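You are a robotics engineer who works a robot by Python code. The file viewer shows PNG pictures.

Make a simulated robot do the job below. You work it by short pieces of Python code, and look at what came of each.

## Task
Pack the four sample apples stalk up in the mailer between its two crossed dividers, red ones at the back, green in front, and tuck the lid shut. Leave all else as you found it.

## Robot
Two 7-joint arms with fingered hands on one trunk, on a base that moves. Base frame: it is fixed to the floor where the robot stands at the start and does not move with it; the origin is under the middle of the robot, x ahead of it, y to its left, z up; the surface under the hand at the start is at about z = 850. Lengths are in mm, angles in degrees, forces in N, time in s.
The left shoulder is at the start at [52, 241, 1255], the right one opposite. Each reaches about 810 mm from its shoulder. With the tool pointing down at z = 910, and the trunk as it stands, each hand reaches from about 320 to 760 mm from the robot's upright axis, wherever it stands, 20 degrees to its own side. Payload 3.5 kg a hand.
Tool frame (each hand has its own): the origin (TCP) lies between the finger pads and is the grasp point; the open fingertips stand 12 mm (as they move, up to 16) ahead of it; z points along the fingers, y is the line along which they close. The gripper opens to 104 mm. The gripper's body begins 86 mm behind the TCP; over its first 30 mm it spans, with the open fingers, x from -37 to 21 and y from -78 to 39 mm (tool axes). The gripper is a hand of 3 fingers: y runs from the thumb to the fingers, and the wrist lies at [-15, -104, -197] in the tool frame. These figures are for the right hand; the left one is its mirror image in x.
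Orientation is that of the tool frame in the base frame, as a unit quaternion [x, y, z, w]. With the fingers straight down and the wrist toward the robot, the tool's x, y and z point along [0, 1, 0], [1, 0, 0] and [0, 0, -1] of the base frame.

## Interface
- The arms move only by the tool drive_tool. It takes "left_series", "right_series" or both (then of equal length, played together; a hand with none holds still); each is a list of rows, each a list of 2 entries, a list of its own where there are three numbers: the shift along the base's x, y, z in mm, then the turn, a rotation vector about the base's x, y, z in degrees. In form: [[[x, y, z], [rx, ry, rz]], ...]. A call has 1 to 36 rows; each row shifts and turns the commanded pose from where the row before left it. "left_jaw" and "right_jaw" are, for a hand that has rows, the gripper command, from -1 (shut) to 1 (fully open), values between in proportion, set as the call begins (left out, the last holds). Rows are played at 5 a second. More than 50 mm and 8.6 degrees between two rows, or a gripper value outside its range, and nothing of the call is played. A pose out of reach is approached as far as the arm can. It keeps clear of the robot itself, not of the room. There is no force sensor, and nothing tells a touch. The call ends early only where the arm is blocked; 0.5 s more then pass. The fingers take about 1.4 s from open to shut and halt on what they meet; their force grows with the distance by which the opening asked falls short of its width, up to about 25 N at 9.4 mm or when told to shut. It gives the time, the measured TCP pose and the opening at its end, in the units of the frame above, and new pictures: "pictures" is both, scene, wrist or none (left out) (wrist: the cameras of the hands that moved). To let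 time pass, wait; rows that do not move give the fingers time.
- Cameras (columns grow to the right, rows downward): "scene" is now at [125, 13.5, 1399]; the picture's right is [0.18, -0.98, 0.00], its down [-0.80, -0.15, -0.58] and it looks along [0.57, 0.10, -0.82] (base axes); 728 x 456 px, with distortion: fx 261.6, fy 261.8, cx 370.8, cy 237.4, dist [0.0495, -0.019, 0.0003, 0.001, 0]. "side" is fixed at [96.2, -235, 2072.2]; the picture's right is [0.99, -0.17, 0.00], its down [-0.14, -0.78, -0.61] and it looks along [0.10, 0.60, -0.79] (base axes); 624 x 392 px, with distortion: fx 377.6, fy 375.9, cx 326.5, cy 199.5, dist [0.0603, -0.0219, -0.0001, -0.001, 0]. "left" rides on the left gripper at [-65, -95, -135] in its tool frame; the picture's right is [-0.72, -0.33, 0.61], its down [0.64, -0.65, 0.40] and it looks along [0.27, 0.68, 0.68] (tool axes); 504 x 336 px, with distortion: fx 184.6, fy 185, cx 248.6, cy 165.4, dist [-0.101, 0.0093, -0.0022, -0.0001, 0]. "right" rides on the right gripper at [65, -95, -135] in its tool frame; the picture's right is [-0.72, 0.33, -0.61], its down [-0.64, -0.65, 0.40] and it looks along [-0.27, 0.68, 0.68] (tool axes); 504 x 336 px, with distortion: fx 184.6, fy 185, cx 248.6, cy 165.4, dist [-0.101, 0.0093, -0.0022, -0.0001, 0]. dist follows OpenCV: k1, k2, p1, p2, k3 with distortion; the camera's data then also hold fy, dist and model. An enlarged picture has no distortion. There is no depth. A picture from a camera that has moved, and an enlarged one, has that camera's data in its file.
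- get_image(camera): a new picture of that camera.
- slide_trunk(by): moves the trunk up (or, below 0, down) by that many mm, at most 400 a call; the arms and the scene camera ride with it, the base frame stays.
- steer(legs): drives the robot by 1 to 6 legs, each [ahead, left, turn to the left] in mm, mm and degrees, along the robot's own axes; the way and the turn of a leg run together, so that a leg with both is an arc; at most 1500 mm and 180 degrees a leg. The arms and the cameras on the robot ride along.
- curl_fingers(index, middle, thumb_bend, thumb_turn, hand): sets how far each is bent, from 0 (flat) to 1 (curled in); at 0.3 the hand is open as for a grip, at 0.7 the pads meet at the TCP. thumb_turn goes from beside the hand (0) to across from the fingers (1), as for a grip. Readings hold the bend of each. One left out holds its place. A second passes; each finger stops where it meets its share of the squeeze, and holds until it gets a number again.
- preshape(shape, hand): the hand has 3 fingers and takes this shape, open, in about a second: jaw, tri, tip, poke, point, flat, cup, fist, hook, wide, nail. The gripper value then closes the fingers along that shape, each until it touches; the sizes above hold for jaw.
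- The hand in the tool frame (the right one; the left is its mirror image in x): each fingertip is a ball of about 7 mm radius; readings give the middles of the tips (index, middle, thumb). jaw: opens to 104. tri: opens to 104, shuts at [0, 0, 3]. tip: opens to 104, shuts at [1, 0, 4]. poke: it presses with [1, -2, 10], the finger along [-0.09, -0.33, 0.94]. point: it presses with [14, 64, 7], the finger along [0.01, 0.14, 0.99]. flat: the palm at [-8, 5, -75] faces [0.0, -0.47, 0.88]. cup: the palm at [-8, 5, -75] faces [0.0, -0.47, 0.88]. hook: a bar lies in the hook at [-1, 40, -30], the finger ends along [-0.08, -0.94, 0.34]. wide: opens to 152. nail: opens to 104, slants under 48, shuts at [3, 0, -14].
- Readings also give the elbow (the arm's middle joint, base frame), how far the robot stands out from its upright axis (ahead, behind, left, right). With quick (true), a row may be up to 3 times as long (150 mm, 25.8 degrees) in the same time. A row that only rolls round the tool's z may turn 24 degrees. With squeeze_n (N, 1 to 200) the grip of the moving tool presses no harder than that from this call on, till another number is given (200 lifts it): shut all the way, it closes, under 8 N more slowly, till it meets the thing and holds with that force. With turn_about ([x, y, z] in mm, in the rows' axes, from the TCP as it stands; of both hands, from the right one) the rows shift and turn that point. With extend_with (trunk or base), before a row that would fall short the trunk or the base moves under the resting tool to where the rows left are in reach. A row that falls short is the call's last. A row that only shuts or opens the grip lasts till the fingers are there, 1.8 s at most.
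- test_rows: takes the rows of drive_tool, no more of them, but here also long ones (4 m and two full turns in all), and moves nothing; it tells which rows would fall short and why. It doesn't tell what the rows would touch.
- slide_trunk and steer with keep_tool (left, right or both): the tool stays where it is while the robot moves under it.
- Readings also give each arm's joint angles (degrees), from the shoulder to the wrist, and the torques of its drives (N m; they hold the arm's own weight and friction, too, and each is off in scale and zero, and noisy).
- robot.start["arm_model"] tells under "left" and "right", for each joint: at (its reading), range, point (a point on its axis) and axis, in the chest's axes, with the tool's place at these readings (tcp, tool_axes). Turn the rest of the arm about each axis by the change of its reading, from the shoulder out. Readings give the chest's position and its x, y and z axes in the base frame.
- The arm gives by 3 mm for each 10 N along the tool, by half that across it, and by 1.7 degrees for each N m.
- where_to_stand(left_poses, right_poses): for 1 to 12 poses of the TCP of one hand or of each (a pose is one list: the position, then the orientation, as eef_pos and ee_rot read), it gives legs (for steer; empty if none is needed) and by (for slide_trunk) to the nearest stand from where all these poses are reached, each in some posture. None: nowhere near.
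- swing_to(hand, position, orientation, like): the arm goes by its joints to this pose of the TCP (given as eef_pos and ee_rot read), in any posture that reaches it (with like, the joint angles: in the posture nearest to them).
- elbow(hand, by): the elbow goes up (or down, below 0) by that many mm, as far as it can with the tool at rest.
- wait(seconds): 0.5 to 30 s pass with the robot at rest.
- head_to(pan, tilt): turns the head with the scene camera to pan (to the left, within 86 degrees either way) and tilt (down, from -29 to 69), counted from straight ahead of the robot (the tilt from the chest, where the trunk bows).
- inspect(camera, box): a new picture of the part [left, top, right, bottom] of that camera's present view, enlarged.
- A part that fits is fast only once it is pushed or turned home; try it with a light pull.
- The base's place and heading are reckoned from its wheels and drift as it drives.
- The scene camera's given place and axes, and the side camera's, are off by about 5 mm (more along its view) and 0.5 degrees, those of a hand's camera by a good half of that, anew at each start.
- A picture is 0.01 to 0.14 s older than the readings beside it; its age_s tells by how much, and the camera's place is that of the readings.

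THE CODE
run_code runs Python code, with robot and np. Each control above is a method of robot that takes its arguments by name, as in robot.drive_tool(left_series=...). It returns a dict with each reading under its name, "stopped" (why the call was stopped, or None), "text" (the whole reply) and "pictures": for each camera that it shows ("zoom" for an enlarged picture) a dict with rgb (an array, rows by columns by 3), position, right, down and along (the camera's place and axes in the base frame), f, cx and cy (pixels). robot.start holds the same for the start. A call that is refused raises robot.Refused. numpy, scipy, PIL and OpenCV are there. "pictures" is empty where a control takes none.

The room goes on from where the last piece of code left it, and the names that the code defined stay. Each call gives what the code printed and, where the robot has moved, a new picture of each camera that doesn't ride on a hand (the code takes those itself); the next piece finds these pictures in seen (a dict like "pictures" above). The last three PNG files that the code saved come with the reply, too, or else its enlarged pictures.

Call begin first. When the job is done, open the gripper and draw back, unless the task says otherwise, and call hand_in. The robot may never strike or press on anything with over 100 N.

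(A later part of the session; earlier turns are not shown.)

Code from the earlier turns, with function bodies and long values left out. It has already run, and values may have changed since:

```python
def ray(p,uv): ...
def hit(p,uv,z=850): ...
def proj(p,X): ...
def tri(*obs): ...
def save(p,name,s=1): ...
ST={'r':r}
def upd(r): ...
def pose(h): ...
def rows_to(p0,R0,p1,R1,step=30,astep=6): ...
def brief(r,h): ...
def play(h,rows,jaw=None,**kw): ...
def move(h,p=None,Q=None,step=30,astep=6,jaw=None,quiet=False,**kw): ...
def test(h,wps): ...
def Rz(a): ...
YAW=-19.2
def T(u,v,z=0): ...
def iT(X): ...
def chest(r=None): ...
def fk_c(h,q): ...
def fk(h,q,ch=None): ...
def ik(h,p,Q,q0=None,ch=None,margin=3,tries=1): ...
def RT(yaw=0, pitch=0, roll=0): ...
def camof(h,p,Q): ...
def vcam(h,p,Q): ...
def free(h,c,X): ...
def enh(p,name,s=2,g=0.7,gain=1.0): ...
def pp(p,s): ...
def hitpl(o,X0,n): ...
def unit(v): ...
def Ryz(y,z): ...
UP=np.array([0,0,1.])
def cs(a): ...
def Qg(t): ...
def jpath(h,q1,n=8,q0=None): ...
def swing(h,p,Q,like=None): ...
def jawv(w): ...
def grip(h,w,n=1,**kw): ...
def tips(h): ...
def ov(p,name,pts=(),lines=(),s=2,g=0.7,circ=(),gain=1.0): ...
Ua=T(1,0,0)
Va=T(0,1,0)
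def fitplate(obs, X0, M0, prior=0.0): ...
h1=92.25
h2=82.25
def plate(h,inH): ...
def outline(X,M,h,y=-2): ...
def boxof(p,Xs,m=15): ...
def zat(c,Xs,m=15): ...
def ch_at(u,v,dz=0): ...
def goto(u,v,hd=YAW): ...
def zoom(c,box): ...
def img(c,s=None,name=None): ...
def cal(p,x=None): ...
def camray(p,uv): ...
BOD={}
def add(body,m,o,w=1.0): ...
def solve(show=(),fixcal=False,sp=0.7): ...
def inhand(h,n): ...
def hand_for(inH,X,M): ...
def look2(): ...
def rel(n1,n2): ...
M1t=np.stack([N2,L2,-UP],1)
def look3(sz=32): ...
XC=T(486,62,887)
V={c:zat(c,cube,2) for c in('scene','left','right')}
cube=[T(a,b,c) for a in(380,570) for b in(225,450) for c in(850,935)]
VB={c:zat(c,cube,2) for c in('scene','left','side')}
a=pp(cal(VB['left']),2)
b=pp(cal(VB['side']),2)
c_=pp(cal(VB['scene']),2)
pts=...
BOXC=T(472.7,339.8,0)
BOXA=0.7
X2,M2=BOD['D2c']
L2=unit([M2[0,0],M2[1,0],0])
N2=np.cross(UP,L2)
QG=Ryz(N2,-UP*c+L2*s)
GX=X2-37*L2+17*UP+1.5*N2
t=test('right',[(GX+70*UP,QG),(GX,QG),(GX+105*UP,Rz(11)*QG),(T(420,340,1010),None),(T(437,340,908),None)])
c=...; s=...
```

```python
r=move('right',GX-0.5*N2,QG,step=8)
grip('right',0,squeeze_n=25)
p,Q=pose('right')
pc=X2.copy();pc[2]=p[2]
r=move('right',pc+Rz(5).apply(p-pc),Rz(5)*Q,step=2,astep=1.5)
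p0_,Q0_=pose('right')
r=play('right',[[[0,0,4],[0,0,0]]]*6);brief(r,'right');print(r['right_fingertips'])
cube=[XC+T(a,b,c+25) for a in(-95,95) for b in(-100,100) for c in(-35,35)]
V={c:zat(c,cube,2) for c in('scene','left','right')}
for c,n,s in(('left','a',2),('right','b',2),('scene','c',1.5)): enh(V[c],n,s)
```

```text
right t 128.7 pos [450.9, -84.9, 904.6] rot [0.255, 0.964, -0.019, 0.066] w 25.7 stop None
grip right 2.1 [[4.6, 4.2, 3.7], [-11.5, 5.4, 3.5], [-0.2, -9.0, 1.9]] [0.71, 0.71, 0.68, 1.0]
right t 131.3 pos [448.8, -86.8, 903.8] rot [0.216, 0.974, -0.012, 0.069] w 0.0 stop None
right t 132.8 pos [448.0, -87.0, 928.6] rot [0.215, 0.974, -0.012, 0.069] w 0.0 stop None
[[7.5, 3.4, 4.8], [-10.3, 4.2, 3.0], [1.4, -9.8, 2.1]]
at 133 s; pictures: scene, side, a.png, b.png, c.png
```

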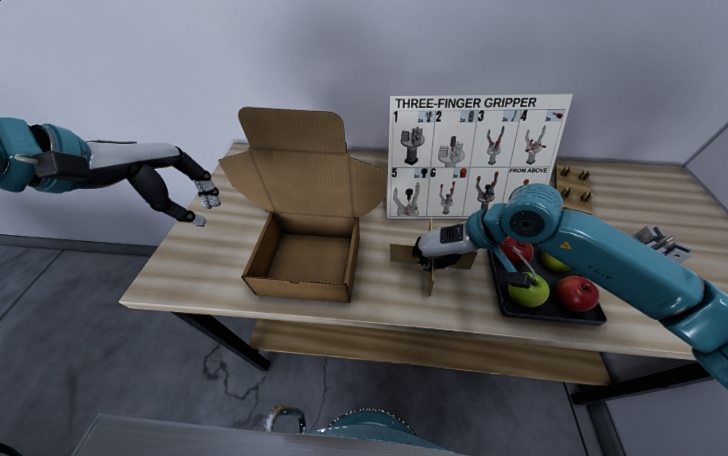

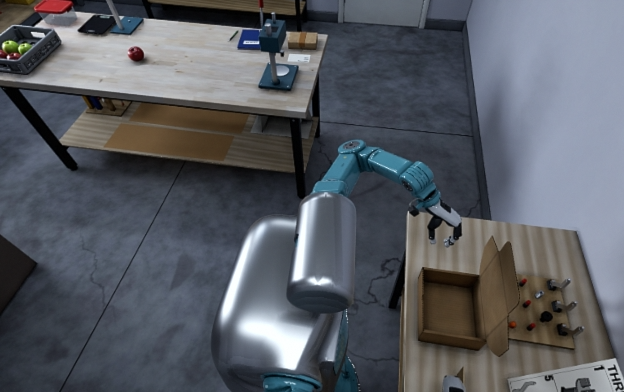

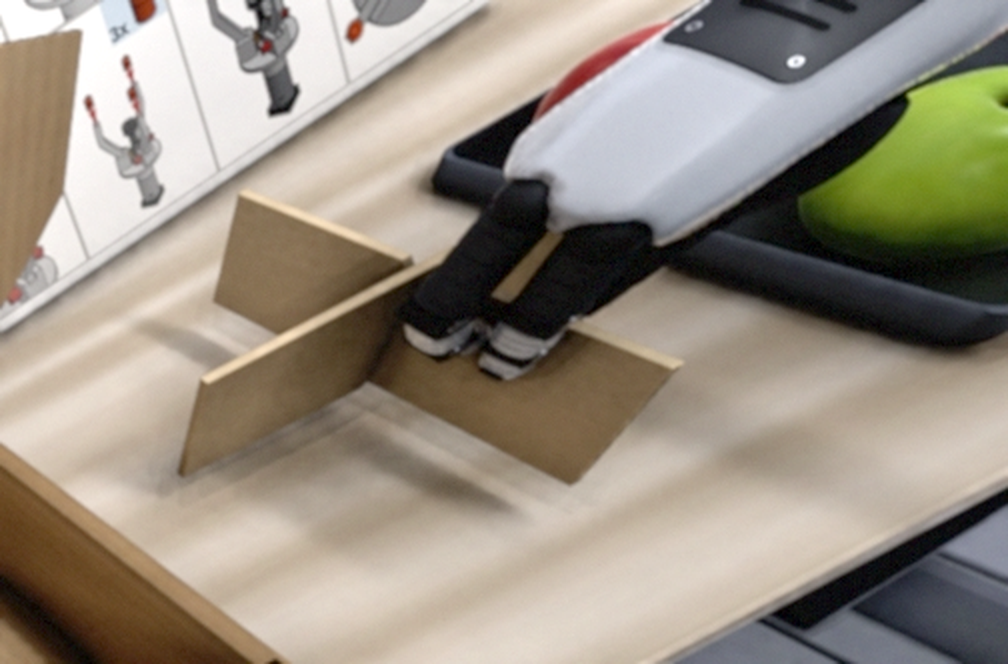

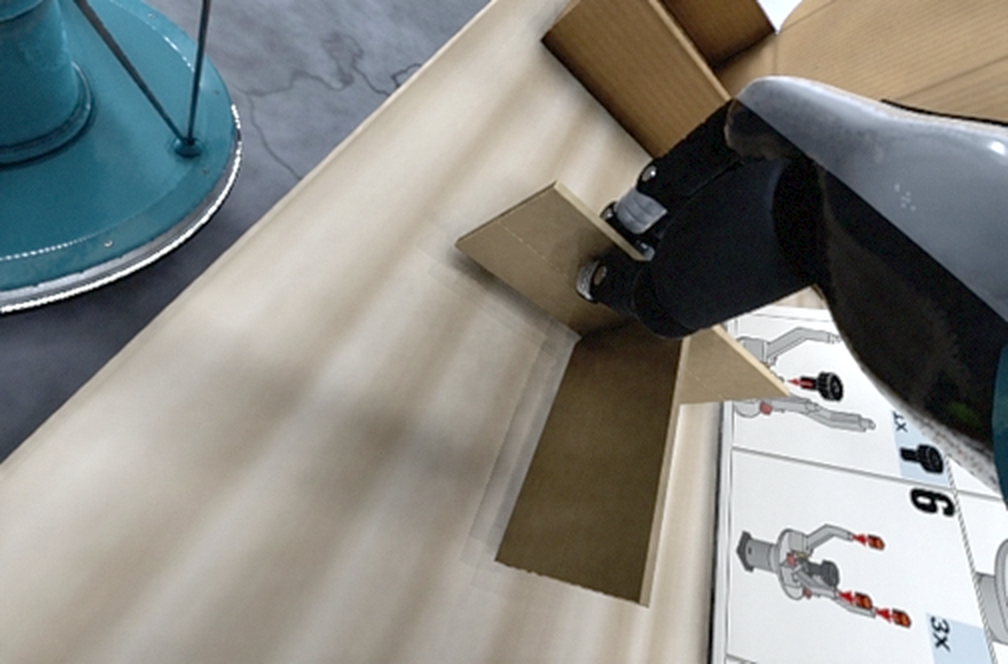

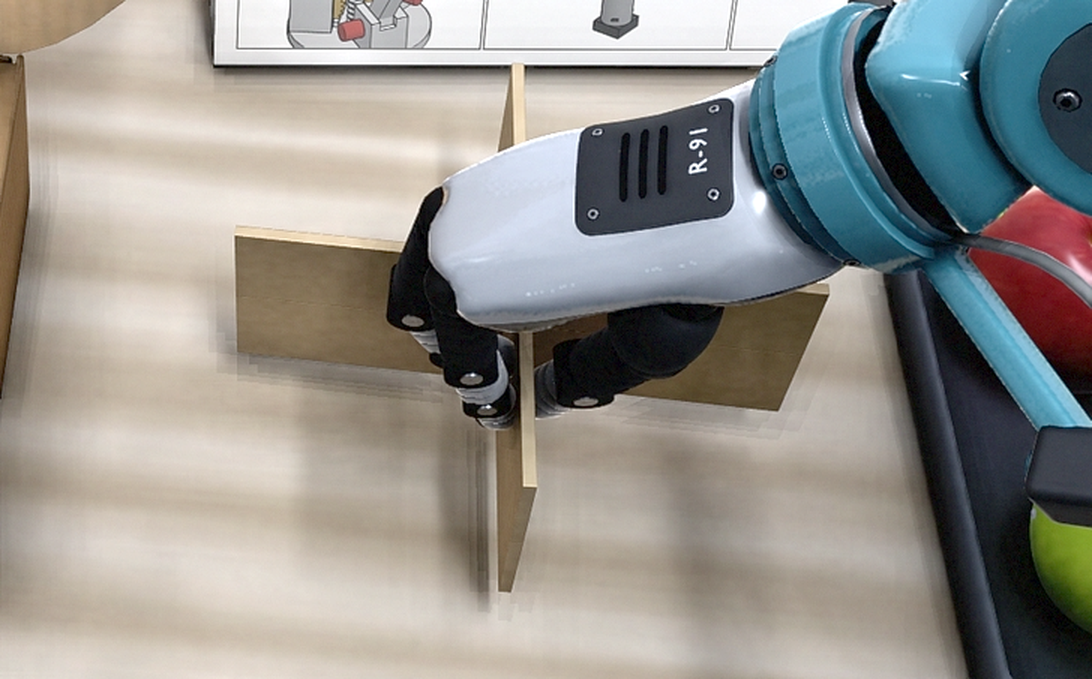

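```python
def quick(name,obs,X0,M0):
    X,M,res=fitplate([(m,(cal(o[0]),o[1])) for m,o in obs],X0,M0,prior=1e-3)
    BOD[name]=(X,M);A=(Rz(-YAW).as_matrix()@M)
    print(name,iT(X),A.T.round(3).tolist(),'err',np.linalg.norm(res.reshape(-1,2),axis=1).round(1).tolist());return X,M
a=pp(V['left'],2);b=pp(V['right'],2);c_=pp(V['scene'],1.5)
quick('q1',[((h1,0,-35),a(205,381)),((h1,-2,35),a(183,475)),((-h1,-2,-35),b(640,602)),((-h1,-2,35),b(495,559)),((h1,-2,-35),c_(234,236)),((h1,-2,35),c_(237,351)),((-h1,-2,-35),c_(829,295)),((-h1,-2,35),c_(778,410))],XC+25*UP,M1t)
quick('q2',[((h2,0,35),a(244,192)),((h2,2,-35),a(214,299)),((-h2,0,35),a(679,364)),((-h2,2,-35),a(571,484)),((6.5,0,35),a(409,260)),((-h2,-2,-35),b(455,245)),((-h2,-2,35),b(553,188)),((h2,-2,35),b(787,396)),((h2,0,35),c_(518,65)),((-h2,0,35),c_(530,487)),((-h2,0,-35),c_(506,591))],XC+25*UP,M2)
print(iT(pose('right')[0]))
```

```text
q1 [486.3  61.7 912.9] [[0.084, 0.994, -0.074], [0.996, -0.082, 0.03], [0.024, -0.076, -0.997]] err [0.7, 1.7, 0.4, 0.6, 1.0, 1.3, 0.5, 0.2]
q2 [487.7  61.4 913. ] [[1.0, -0.017, 0.007], [0.017, 0.997, -0.08], [-0.005, 0.08, 0.997]] err [0.6, 2.2, 1.9, 2.1, 0.3, 1.0, 1.3, 1.9, 1.6, 1.2, 0.6]
[451.7  65.2 928.6]
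at 133 s; pictures: none, as the robot has not moved
```

```python
inR=inhand('right','q2');inR1=inhand('right','q1')
def Mz(a): return (Rz(YAW+a)).as_matrix()
pa,Qa=hand_for(inR,T(480,62,1000),Mz(2.5))
pb,_=hand_for(inR,T(457,340,1000),Mz(2.5))
pc,_=hand_for(inR,T(470,340,985),Mz(2.5))
t=test('right',[(pa,Qa),(pb,Qa),(pc,Qa),(pc-95*UP,Qa)])
def lookX(m=4):
    X1,M1=plate('right',inR1);X2,M2=plate('right',inR)
    ls=[outline(X1,M1,h1),outline(X2,M2,h2)];out={}
    cube=[T(a,b,937) for a in(380,565) for b in(230,450)]
    rim=[BOXC+Rz(YAW+BOXA).apply([a,b,937.5]) for a,b in[(-88.5,-99),(88.5,-99),(88.5,99),(-88.5,99),(-88.5,-99)]]
    for c,nm,s in(('left','a',2),('right','b',2),('scene','c',1.5)):
        z=zat(c,ls[0]+ls[1]+cube,m);out[c]=z;ov(cal(z),nm,lines=ls+[rim],s=s)
    return out
if 'every row is in reach' in t['text']:
    r=move('left',T(400,520,1090),Ryz(Ua,-UP-0.3*Va),step=25)
    r=move('right',pa,Qa,step=12,astep=2)
    r=move('right',pb,Qa,step=15)
    print(r['right_joint angles'])
    r=upd(robot.head_to(pan=20,tilt=52))
    V=lookX()
```

```text
every row is in reach
right fingertips at the last pose, as now bent (base frame): [[517.0, 184.0, 901.0], [533.0, 180.0, 904.0], [518.0, 171.0, 903.0]]
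left t 134.2 pos [547.7, 361.6, 1089.4] rot [0.807, 0.573, -0.118, 0.084] w 23.0 stop None
right t 136.1 pos [440.2, -88.1, 1016.3] rot [0.188, 0.979, 0.03, 0.072] w 0.0 stop None
right t 140.3 pos [507.1, 186.2, 1015.8] rot [0.188, 0.979, 0.029, 0.071] w 0.0 stop None
[68.4, -2.8, -69.9, 89.2, -121.2, 66.4, 172.6]
at 141 s; pictures: scene, side, a.png, b.png, c.png
```

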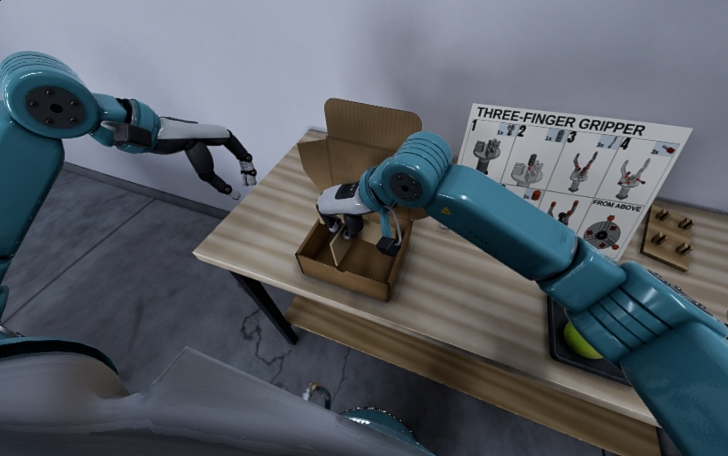

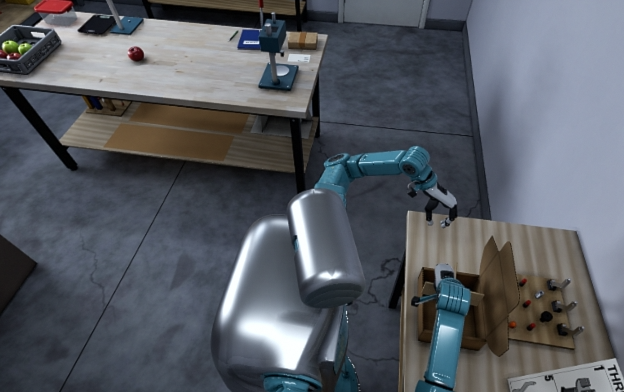

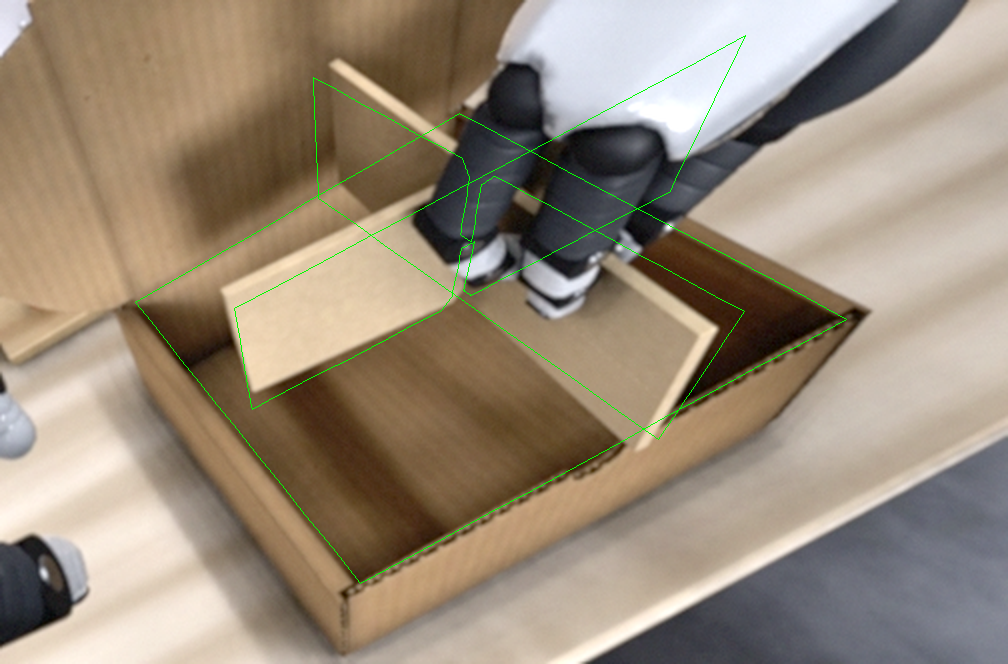

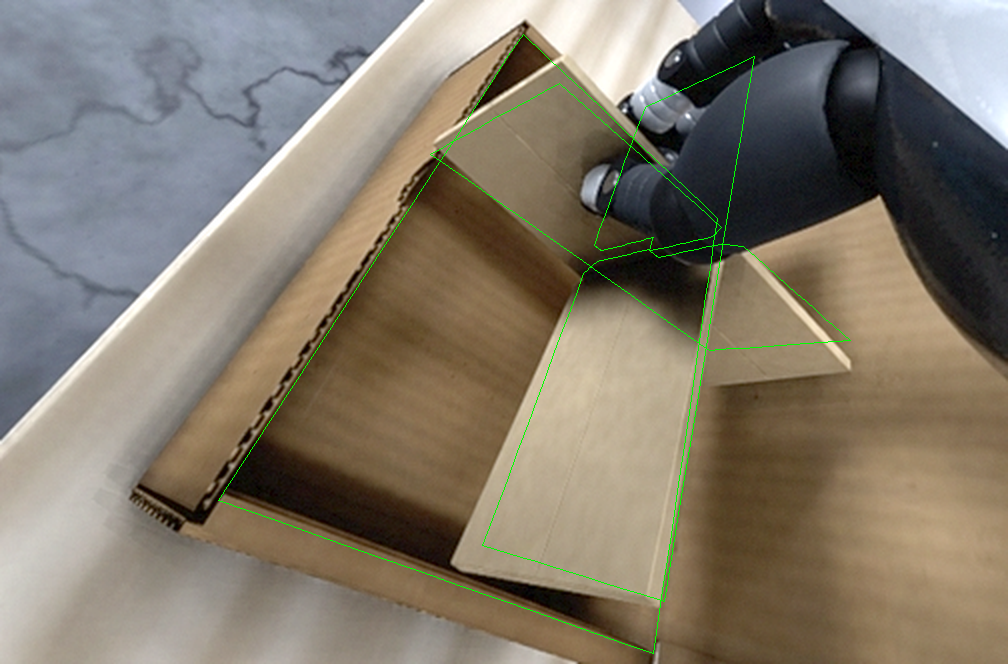

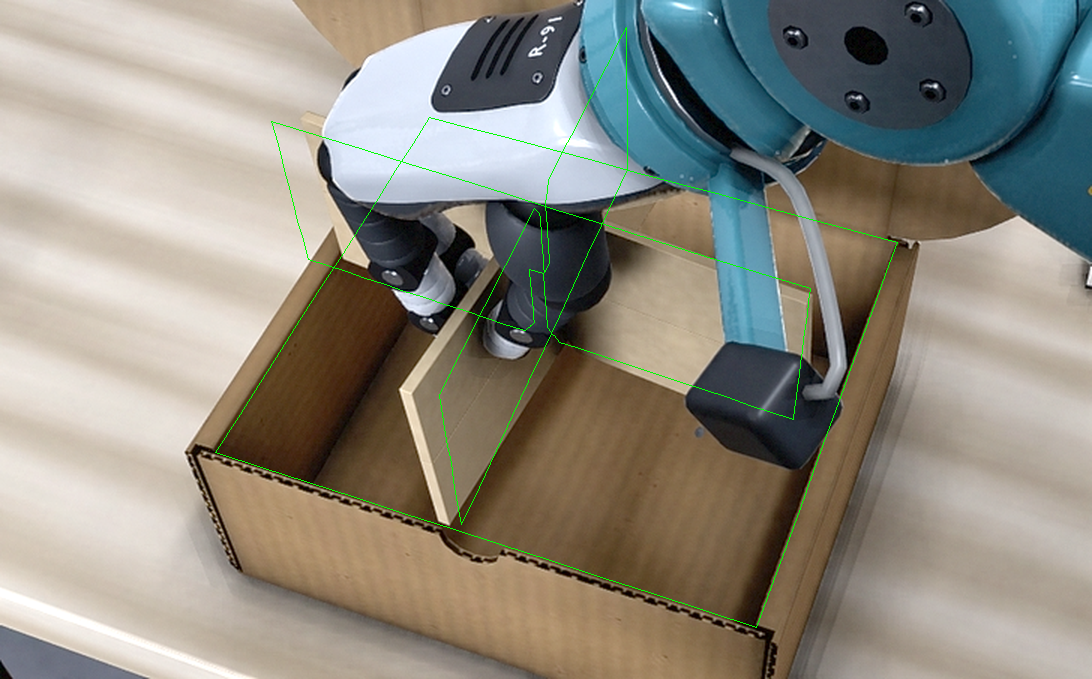

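```python
a=pp(V['left'],2);b=pp(V['right'],2);c_=pp(V['scene'],1.5)
quick('q1',[((h1,0,-35),a(224,293)),((h1,-2,35),a(253,393)),((-h1,-2,-35),b(654,606)),((-h1,-2,35),b(452,565)),((h1,-2,-35),c_(302,119)),((h1,-2,35),c_(343,259)),((-h1,-2,-35),c_(808,303))],*plate('right',inR1))
quick('q2',[((h2,0,35),a(334,62)),((-h2,0,35),a(716,330)),((-h2,2,-35),a(636,449)),((-h2,-2,-35),b(437,149)),((-h2,-2,35),b(557,63)),((h2,-2,35),b(848,371)),((-h2,0,35),c_(406,390)),((-h2,0,-35),c_(444,523))],*plate('right',inR))
print(iT(pose('right')[0]),ST['r']['right_fingertips'])
```

```text
q1 [454.5 337.2 997.1] [[0.13, 0.99, -0.053], [0.991, -0.13, 0.003], [-0.004, -0.053, -0.999]] err [0.4, 0.7, 0.7, 0.4, 0.6, 0.1, 0.3]
q2 [454.  337.2 999.5] [[0.997, -0.073, 0.013], [0.074, 0.996, -0.05], [-0.009, 0.051, 0.999]] err [1.3, 1.0, 1.0, 1.2, 2.0, 1.6, 1.1, 0.7]
[ 418.5  341.8 1015.7] [[6.0, 4.0, 4.3], [-12.1, 4.3, 3.4], [0.8, -8.1, 1.7]]
at 141 s; pictures: none, as the robot has not moved
```

```python
inR=inhand('right','q2');inR1=inhand('right','q1')
pa,Qa=hand_for(inR,T(468,340,995),Mz(2.0))
pb,_=hand_for(inR,T(473,340,982),Mz(2.0))
t=test('right',[(pa,Qa),(pb,Qa),(pb-92*UP,Qa)])
if 'every row is in reach' in t['text']:
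    r=move('right',pa,Qa,step=4,astep=1.5)
    r=move('right',pb,Qa,step=4)
    print(r['right_joint angles'],r['right_fingertips'],pose('right')[0]-pb)
    V=lookX()
```

```text
every row is in reach
right fingertips at the last pose, as now bent (base frame): [[521.0, 183.0, 903.0], [539.0, 179.0, 906.0], [523.0, 170.0, 904.0]]
right t 143.3 pos [520.1, 177.5, 1012.4] rot [0.137, 0.987, 0.057, 0.069] w 0.0 stop None
right t 144.4 pos [524.5, 178.2, 997.8] rot [0.136, 0.987, 0.06, 0.062] w 0.0 stop None
[67.4, -1.8, -69.1, 81.9, -111.7, 61.0, 157.4] [[6.0, 4.0, 4.3], [-10.0, 5.4, 3.2], [-0.4, -7.9, 2.2]] [-0.4  1.  -0.9]
at 144 s; pictures: scene, side, a.png, b.png, c.png
```

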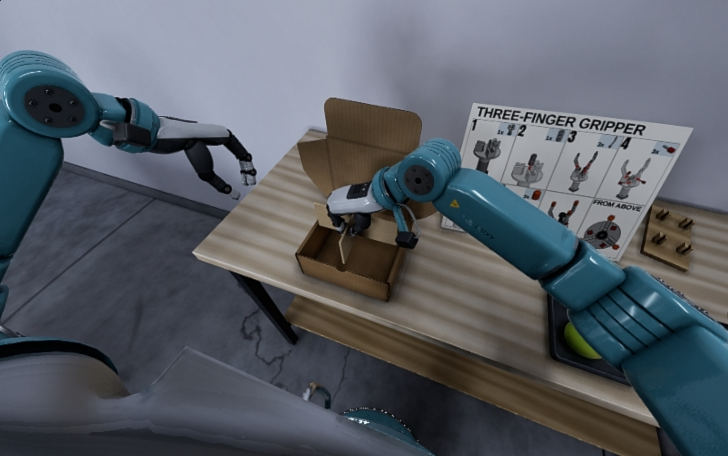

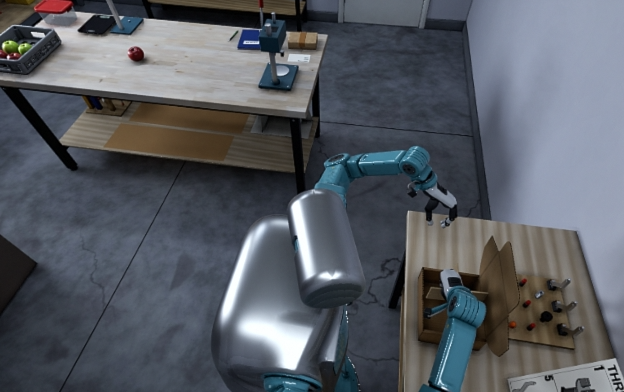

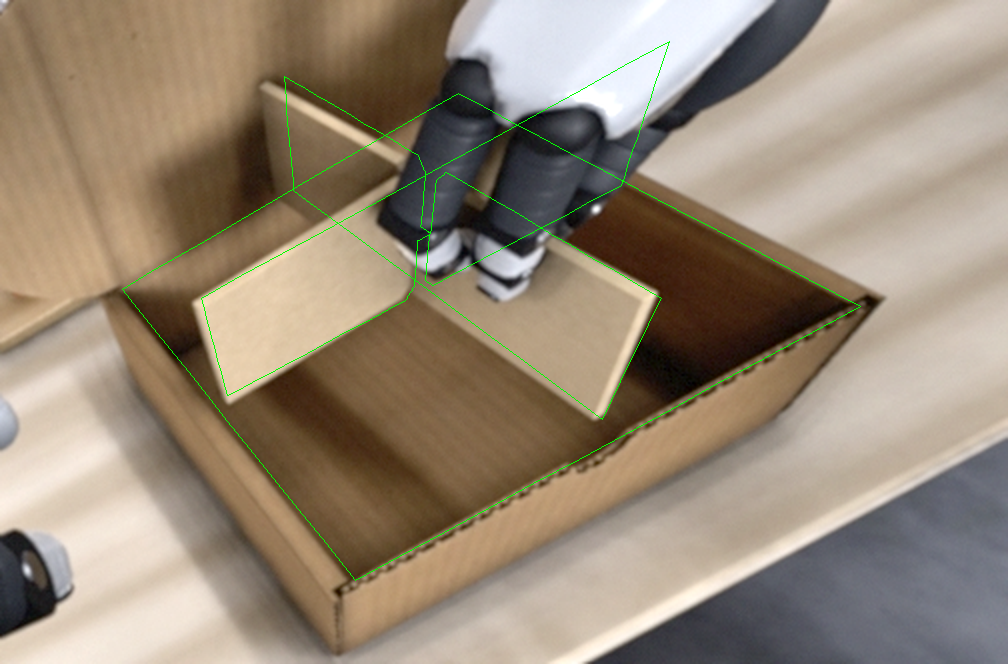

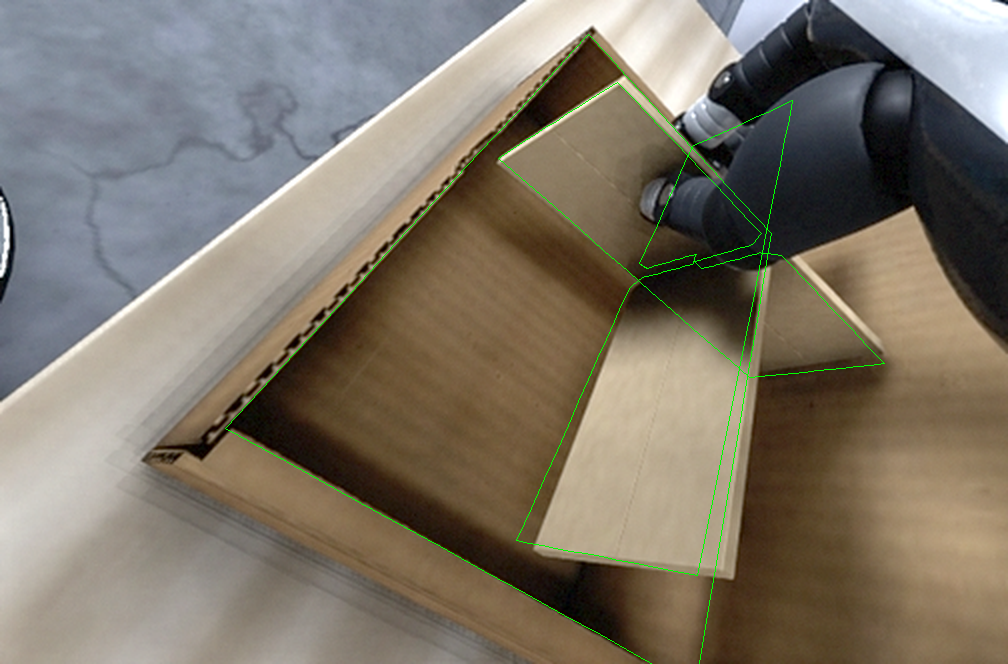

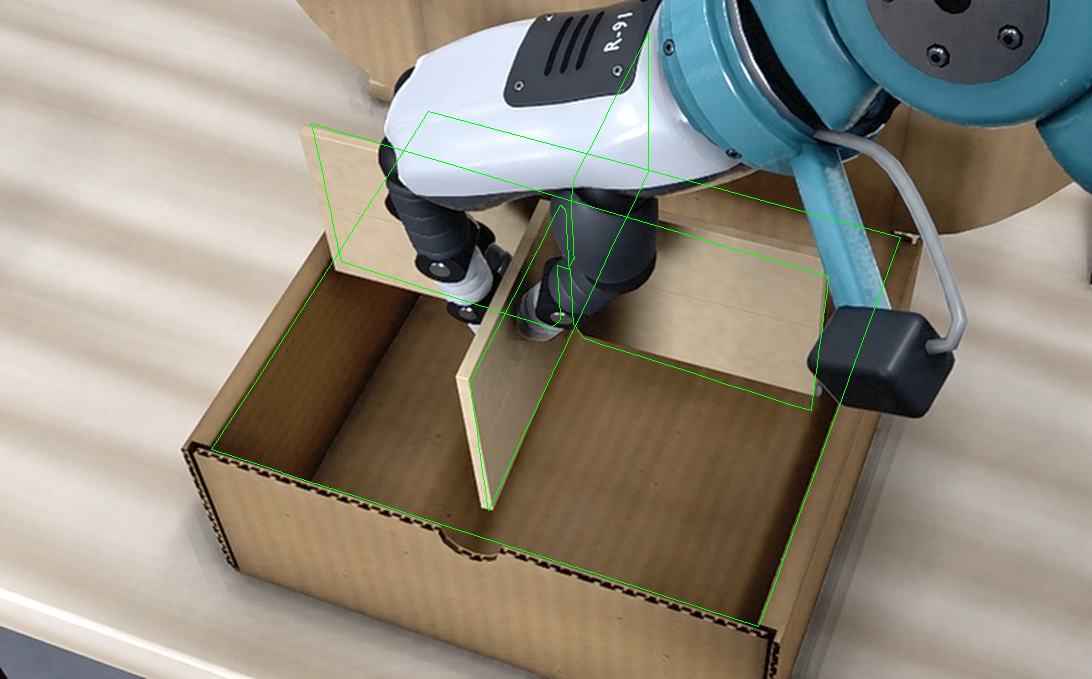

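```python
a=pp(V['left'],2);b=pp(V['right'],2);c_=pp(V['scene'],1.5)
quick('q1',[((h1,0,-35),a(193,301)),((h1,-2,35),a(227,403)),((-h1,-2,-35),b(722,578)),((-h1,-2,35),b(533,548)),((h1,-2,-35),c_(300,134)),((h1,-2,35),c_(335,270)),((-h1,-2,35),c_(811,397))],*plate('right',inR1))
quick('q2',[((h2,0,35),a(266,83)),((-h2,0,35),a(657,295)),((-h2,2,-35),a(595,419)),((-h2,-2,-35),b(498,161)),((-h2,-2,35),b(619,83)),((h2,-2,35),b(881,352)),((-h2,0,35),c_(463,377)),((-h2,0,-35),c_(487,510))],*plate('right',inR))
def inbox(X): return Rz(-YAW-BOXA).apply(np.array(X)-BOXC)
for n,hh,sg in(('q1',h1,1),('q2',h2,-1)):
    X,M=BOD[n];print(n,[inbox(X+M@np.array([s*hh,0,sg*35])).round(1).tolist() for s in(-1,1)])
```

```text
q1 [474.4 343.2 977.6] [[-0.023, 0.999, -0.022], [0.999, 0.023, -0.034], [-0.034, -0.023, -0.999]] err [1.8, 0.6, 0.7, 0.8, 2.0, 0.4, 0.4]
q2 [472.5 342.6 981. ] [[0.997, 0.072, -0.018], [-0.072, 0.997, -0.023], [0.016, 0.024, 1.0]] err [1.5, 0.8, 0.6, 0.1, 0.7, 1.1, 0.8, 0.8]
q1 [[1.6, -89.7, 944.7], [-0.5, 94.8, 940.6]]
q2 [[-82.8, -2.9, 947.5], [81.4, 6.9, 944.6]]
at 144 s; pictures: none, as the robot has not moved
```

```python
inR=inhand('right','q2');inR1=inhand('right','q1')
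pa,Qa=hand_for(inR,T(473.5,340,982),Mz(2.0))
r=move('right',pa,Qa,step=2,astep=1)
r=play('right',[[[0,0,-3.2],[0,0,0]]]*8);brief(r,'right')
V=lookX()
```

```text
right t 145.4 pos [525.3, 175.4, 998.0] rot [0.156, 0.982, 0.073, 0.074] w 0.0 stop None
right t 147.2 pos [525.7, 175.9, 972.7] rot [0.155, 0.983, 0.072, 0.073] w 0.0 stop None
at 147 s; pictures: scene, side, a.png, b.png, c.png
```

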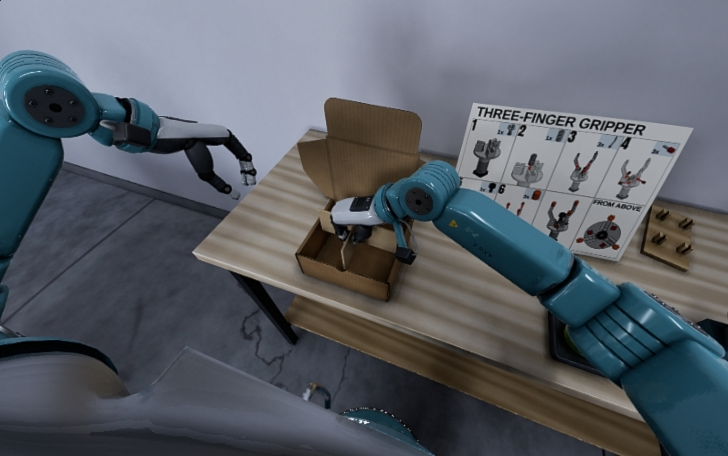

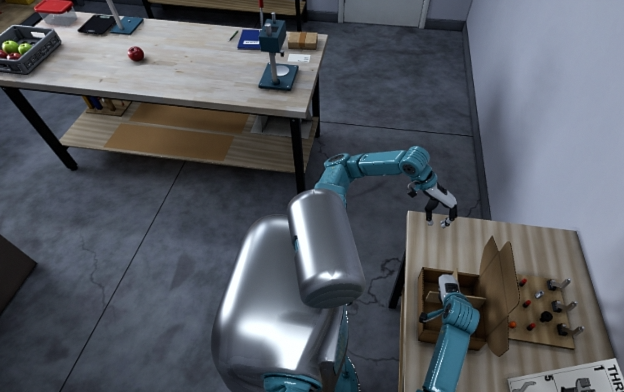

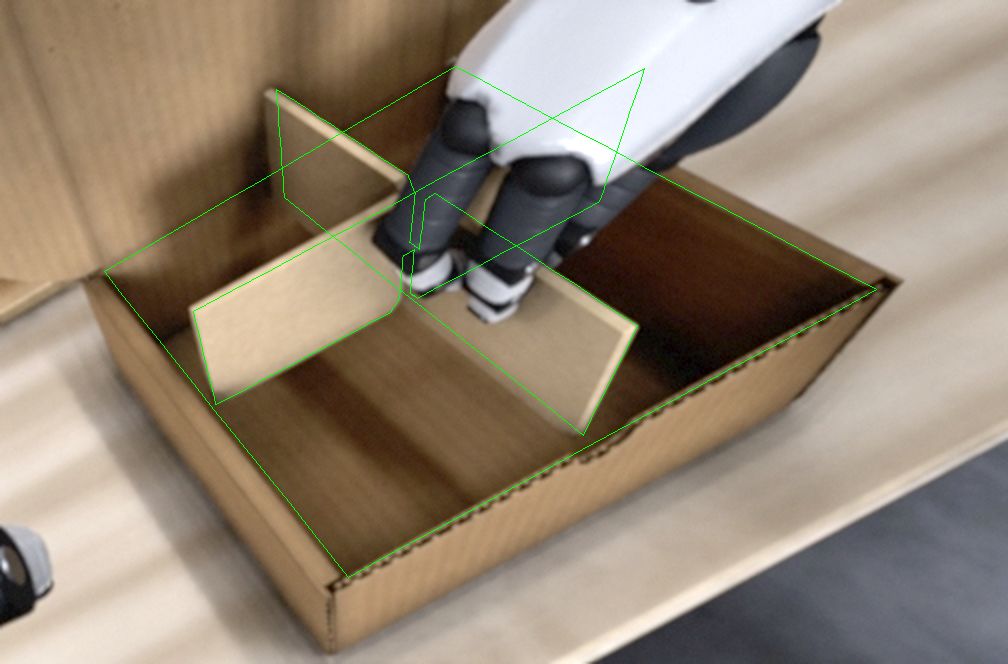

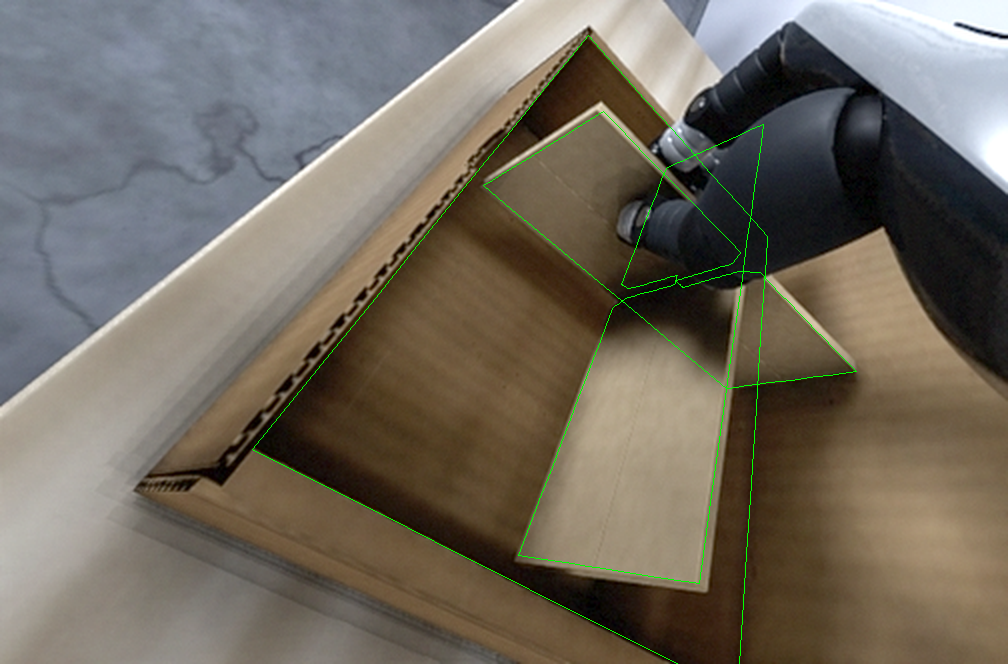

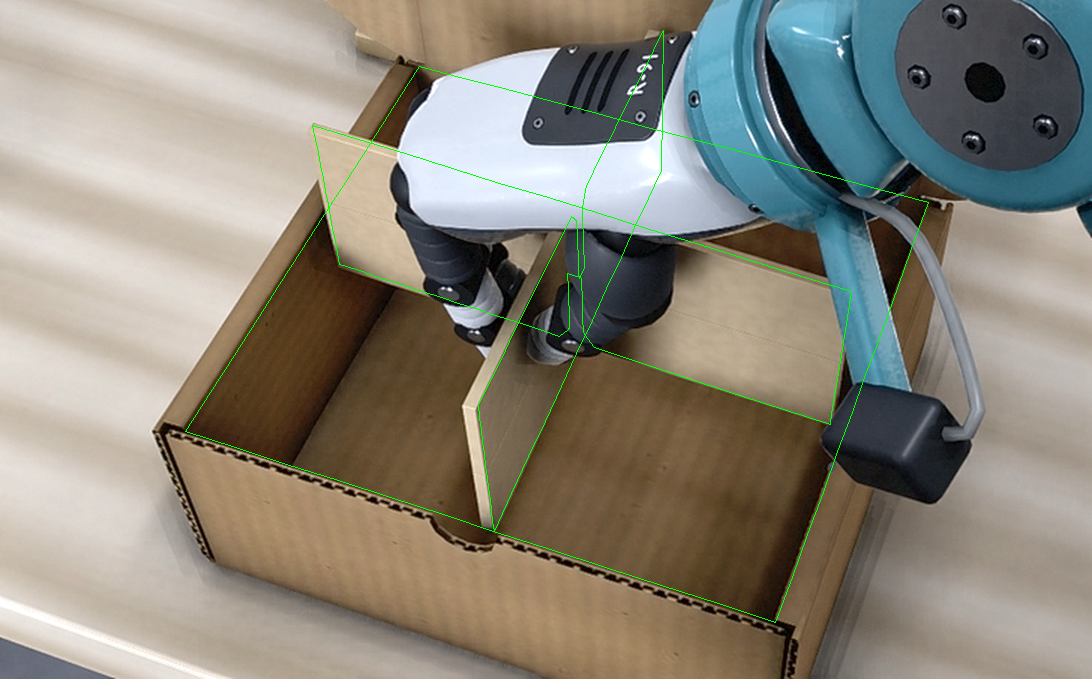

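```python
X2,M2=plate('right',inR);print(inbox(X2))
tgt=BOXC+Rz(YAW+BOXA).apply([1.5,0,891.0])
r=move('right',pose('right')[0]+(tgt-X2)+10*UP,None,step=6)
X2,M2=plate('right',inR)
r=move('right',pose('right')[0]+(tgt-X2),None,step=2.5)
print(inbox(plate('right',inR)[0]),r['right_joint angles'])
V=lookX()
```

```text
[  2.    0.1 956.5]
right t 149.6 pos [523.3, 177.2, 918.8] rot [0.155, 0.983, 0.072, 0.073] w 0.0 stop None
right t 151.0 pos [527.2, 174.8, 906.2] rot [0.155, 0.982, 0.073, 0.074] w 0.0 stop None
[  3.8  -0.4 890.1] [57.8, -0.7, -72.6, 76.3, -116.5, 50.3, 150.9]
at 151 s; pictures: scene, side, a.png, b.png, c.png
```

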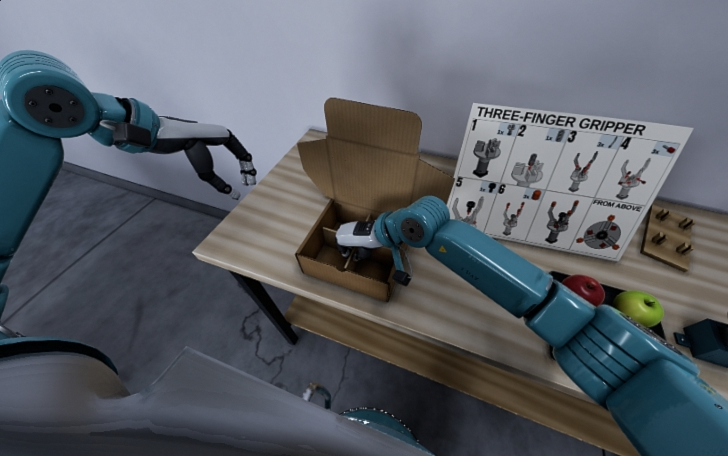

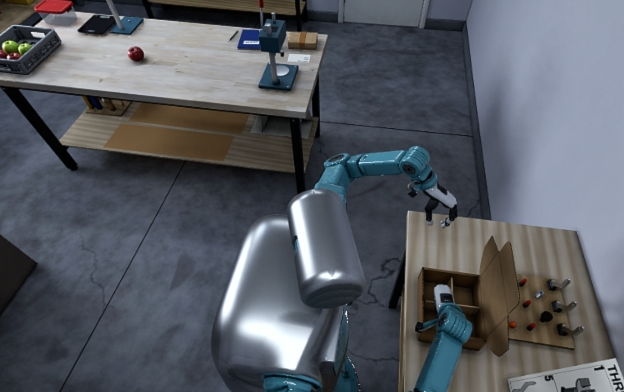

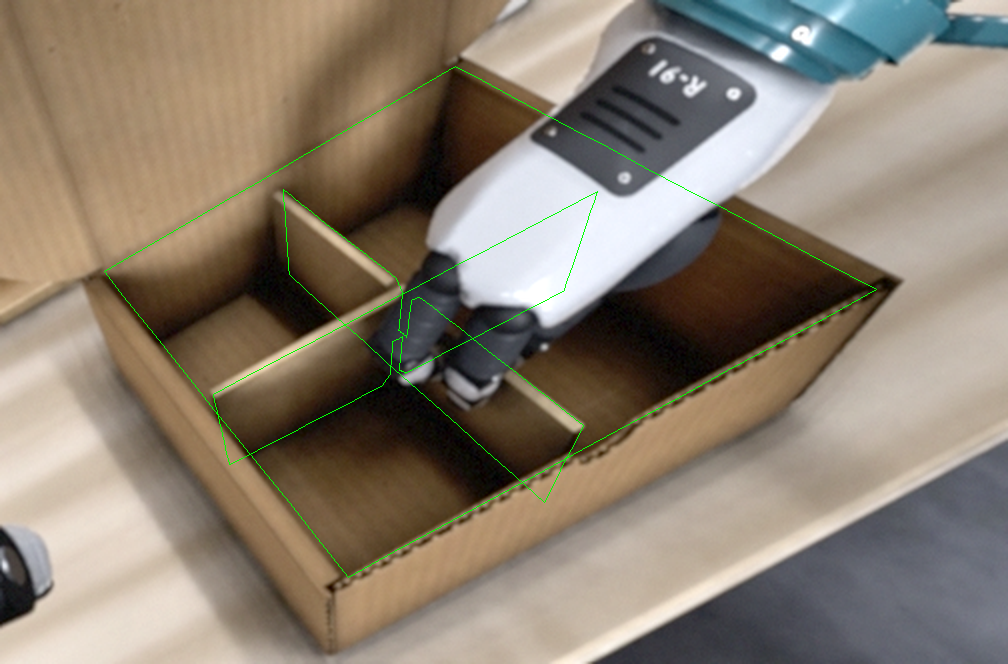

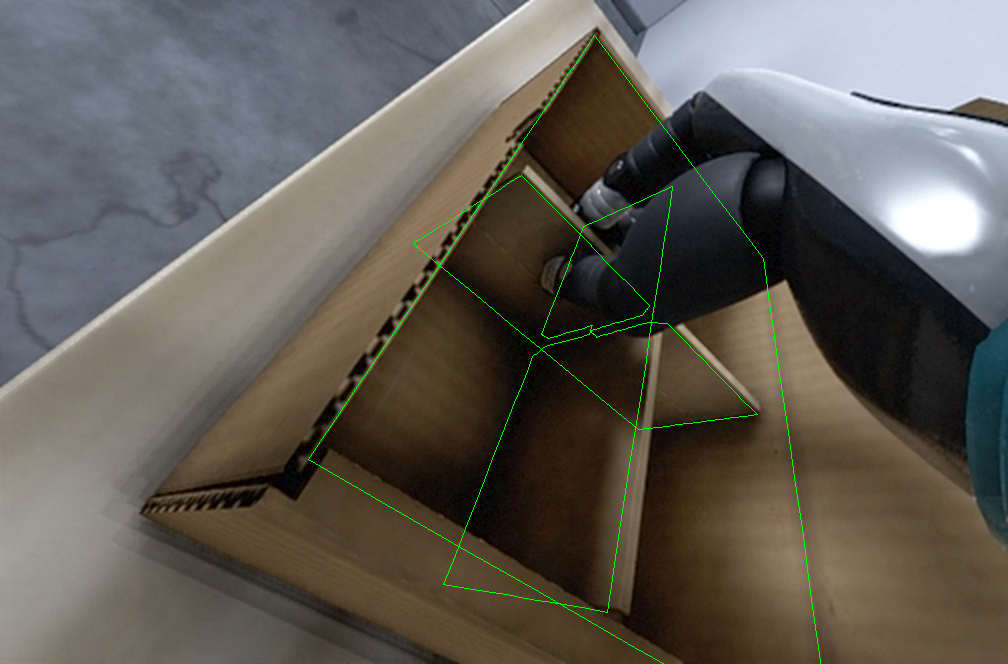

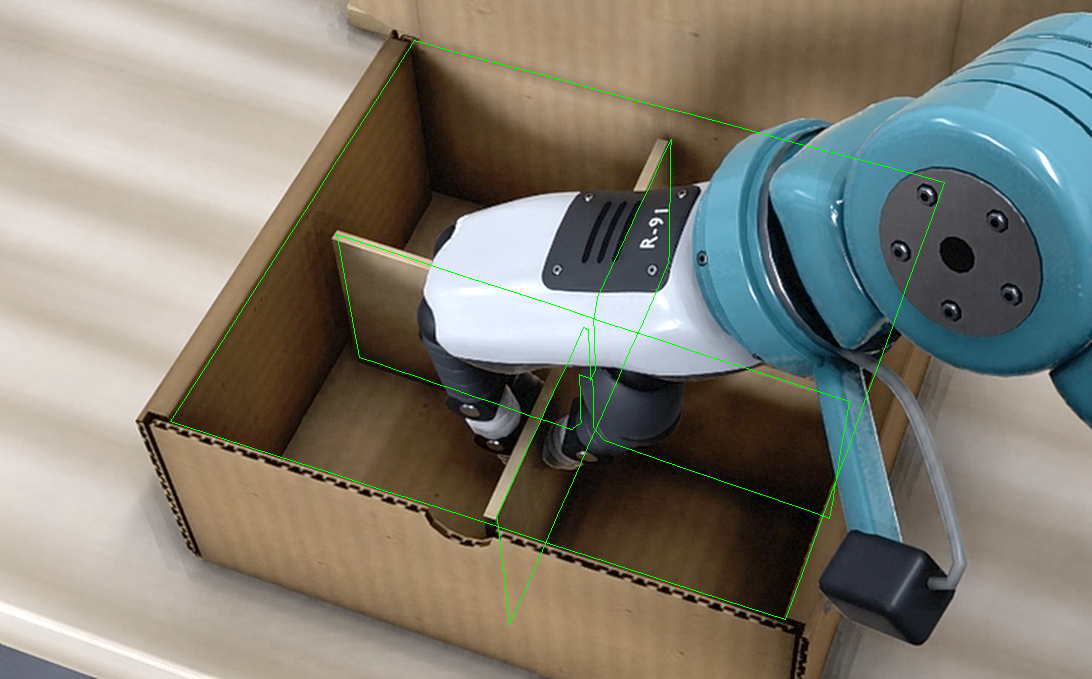

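```python
grip('right',20)
p,Q=pose('right')
r=move('right',p+40*UP,Q,step=10)
r=move('right',T(420,250,1040),Q,step=25)
r=move('right',T(440,40,1060),Rz(-30)*Q,step=30)
print(r['right_joint angles'])
cube=[T(a,b,c) for a in(380,570) for b in(225,450) for c in(850,935)]
VB={c:zat(c,cube,2) for c in('scene','left','side')}
for c,n,s in(('left','a',2),('side','b',2),('scene','c',2)): enh(VB[c],n,s)
```

```text
grip right 21.6 [[5.9, 17.5, 4.5], [-12.0, 16.8, 4.1], [0.3, -18.0, 2.3]] [0.62, 0.63, 0.62, 1.0]
right t 153.5 pos [526.6, 174.3, 946.9] rot [0.154, 0.983, 0.071, 0.074] w 21.8 stop None
right t 155.2 pos [477.2, 97.3, 1039.5] rot [0.154, 0.983, 0.071, 0.074] w 21.8 stop None
right t 157.2 pos [428.5, -106.3, 1063.1] rot [0.405, 0.908, 0.052, 0.09] w 21.8 stop None
[38.1, 31.7, -21.7, 130.4, -120.4, 89.3, 172.7]
at 157 s; pictures: scene, side, a.png, b.png, c.png
```

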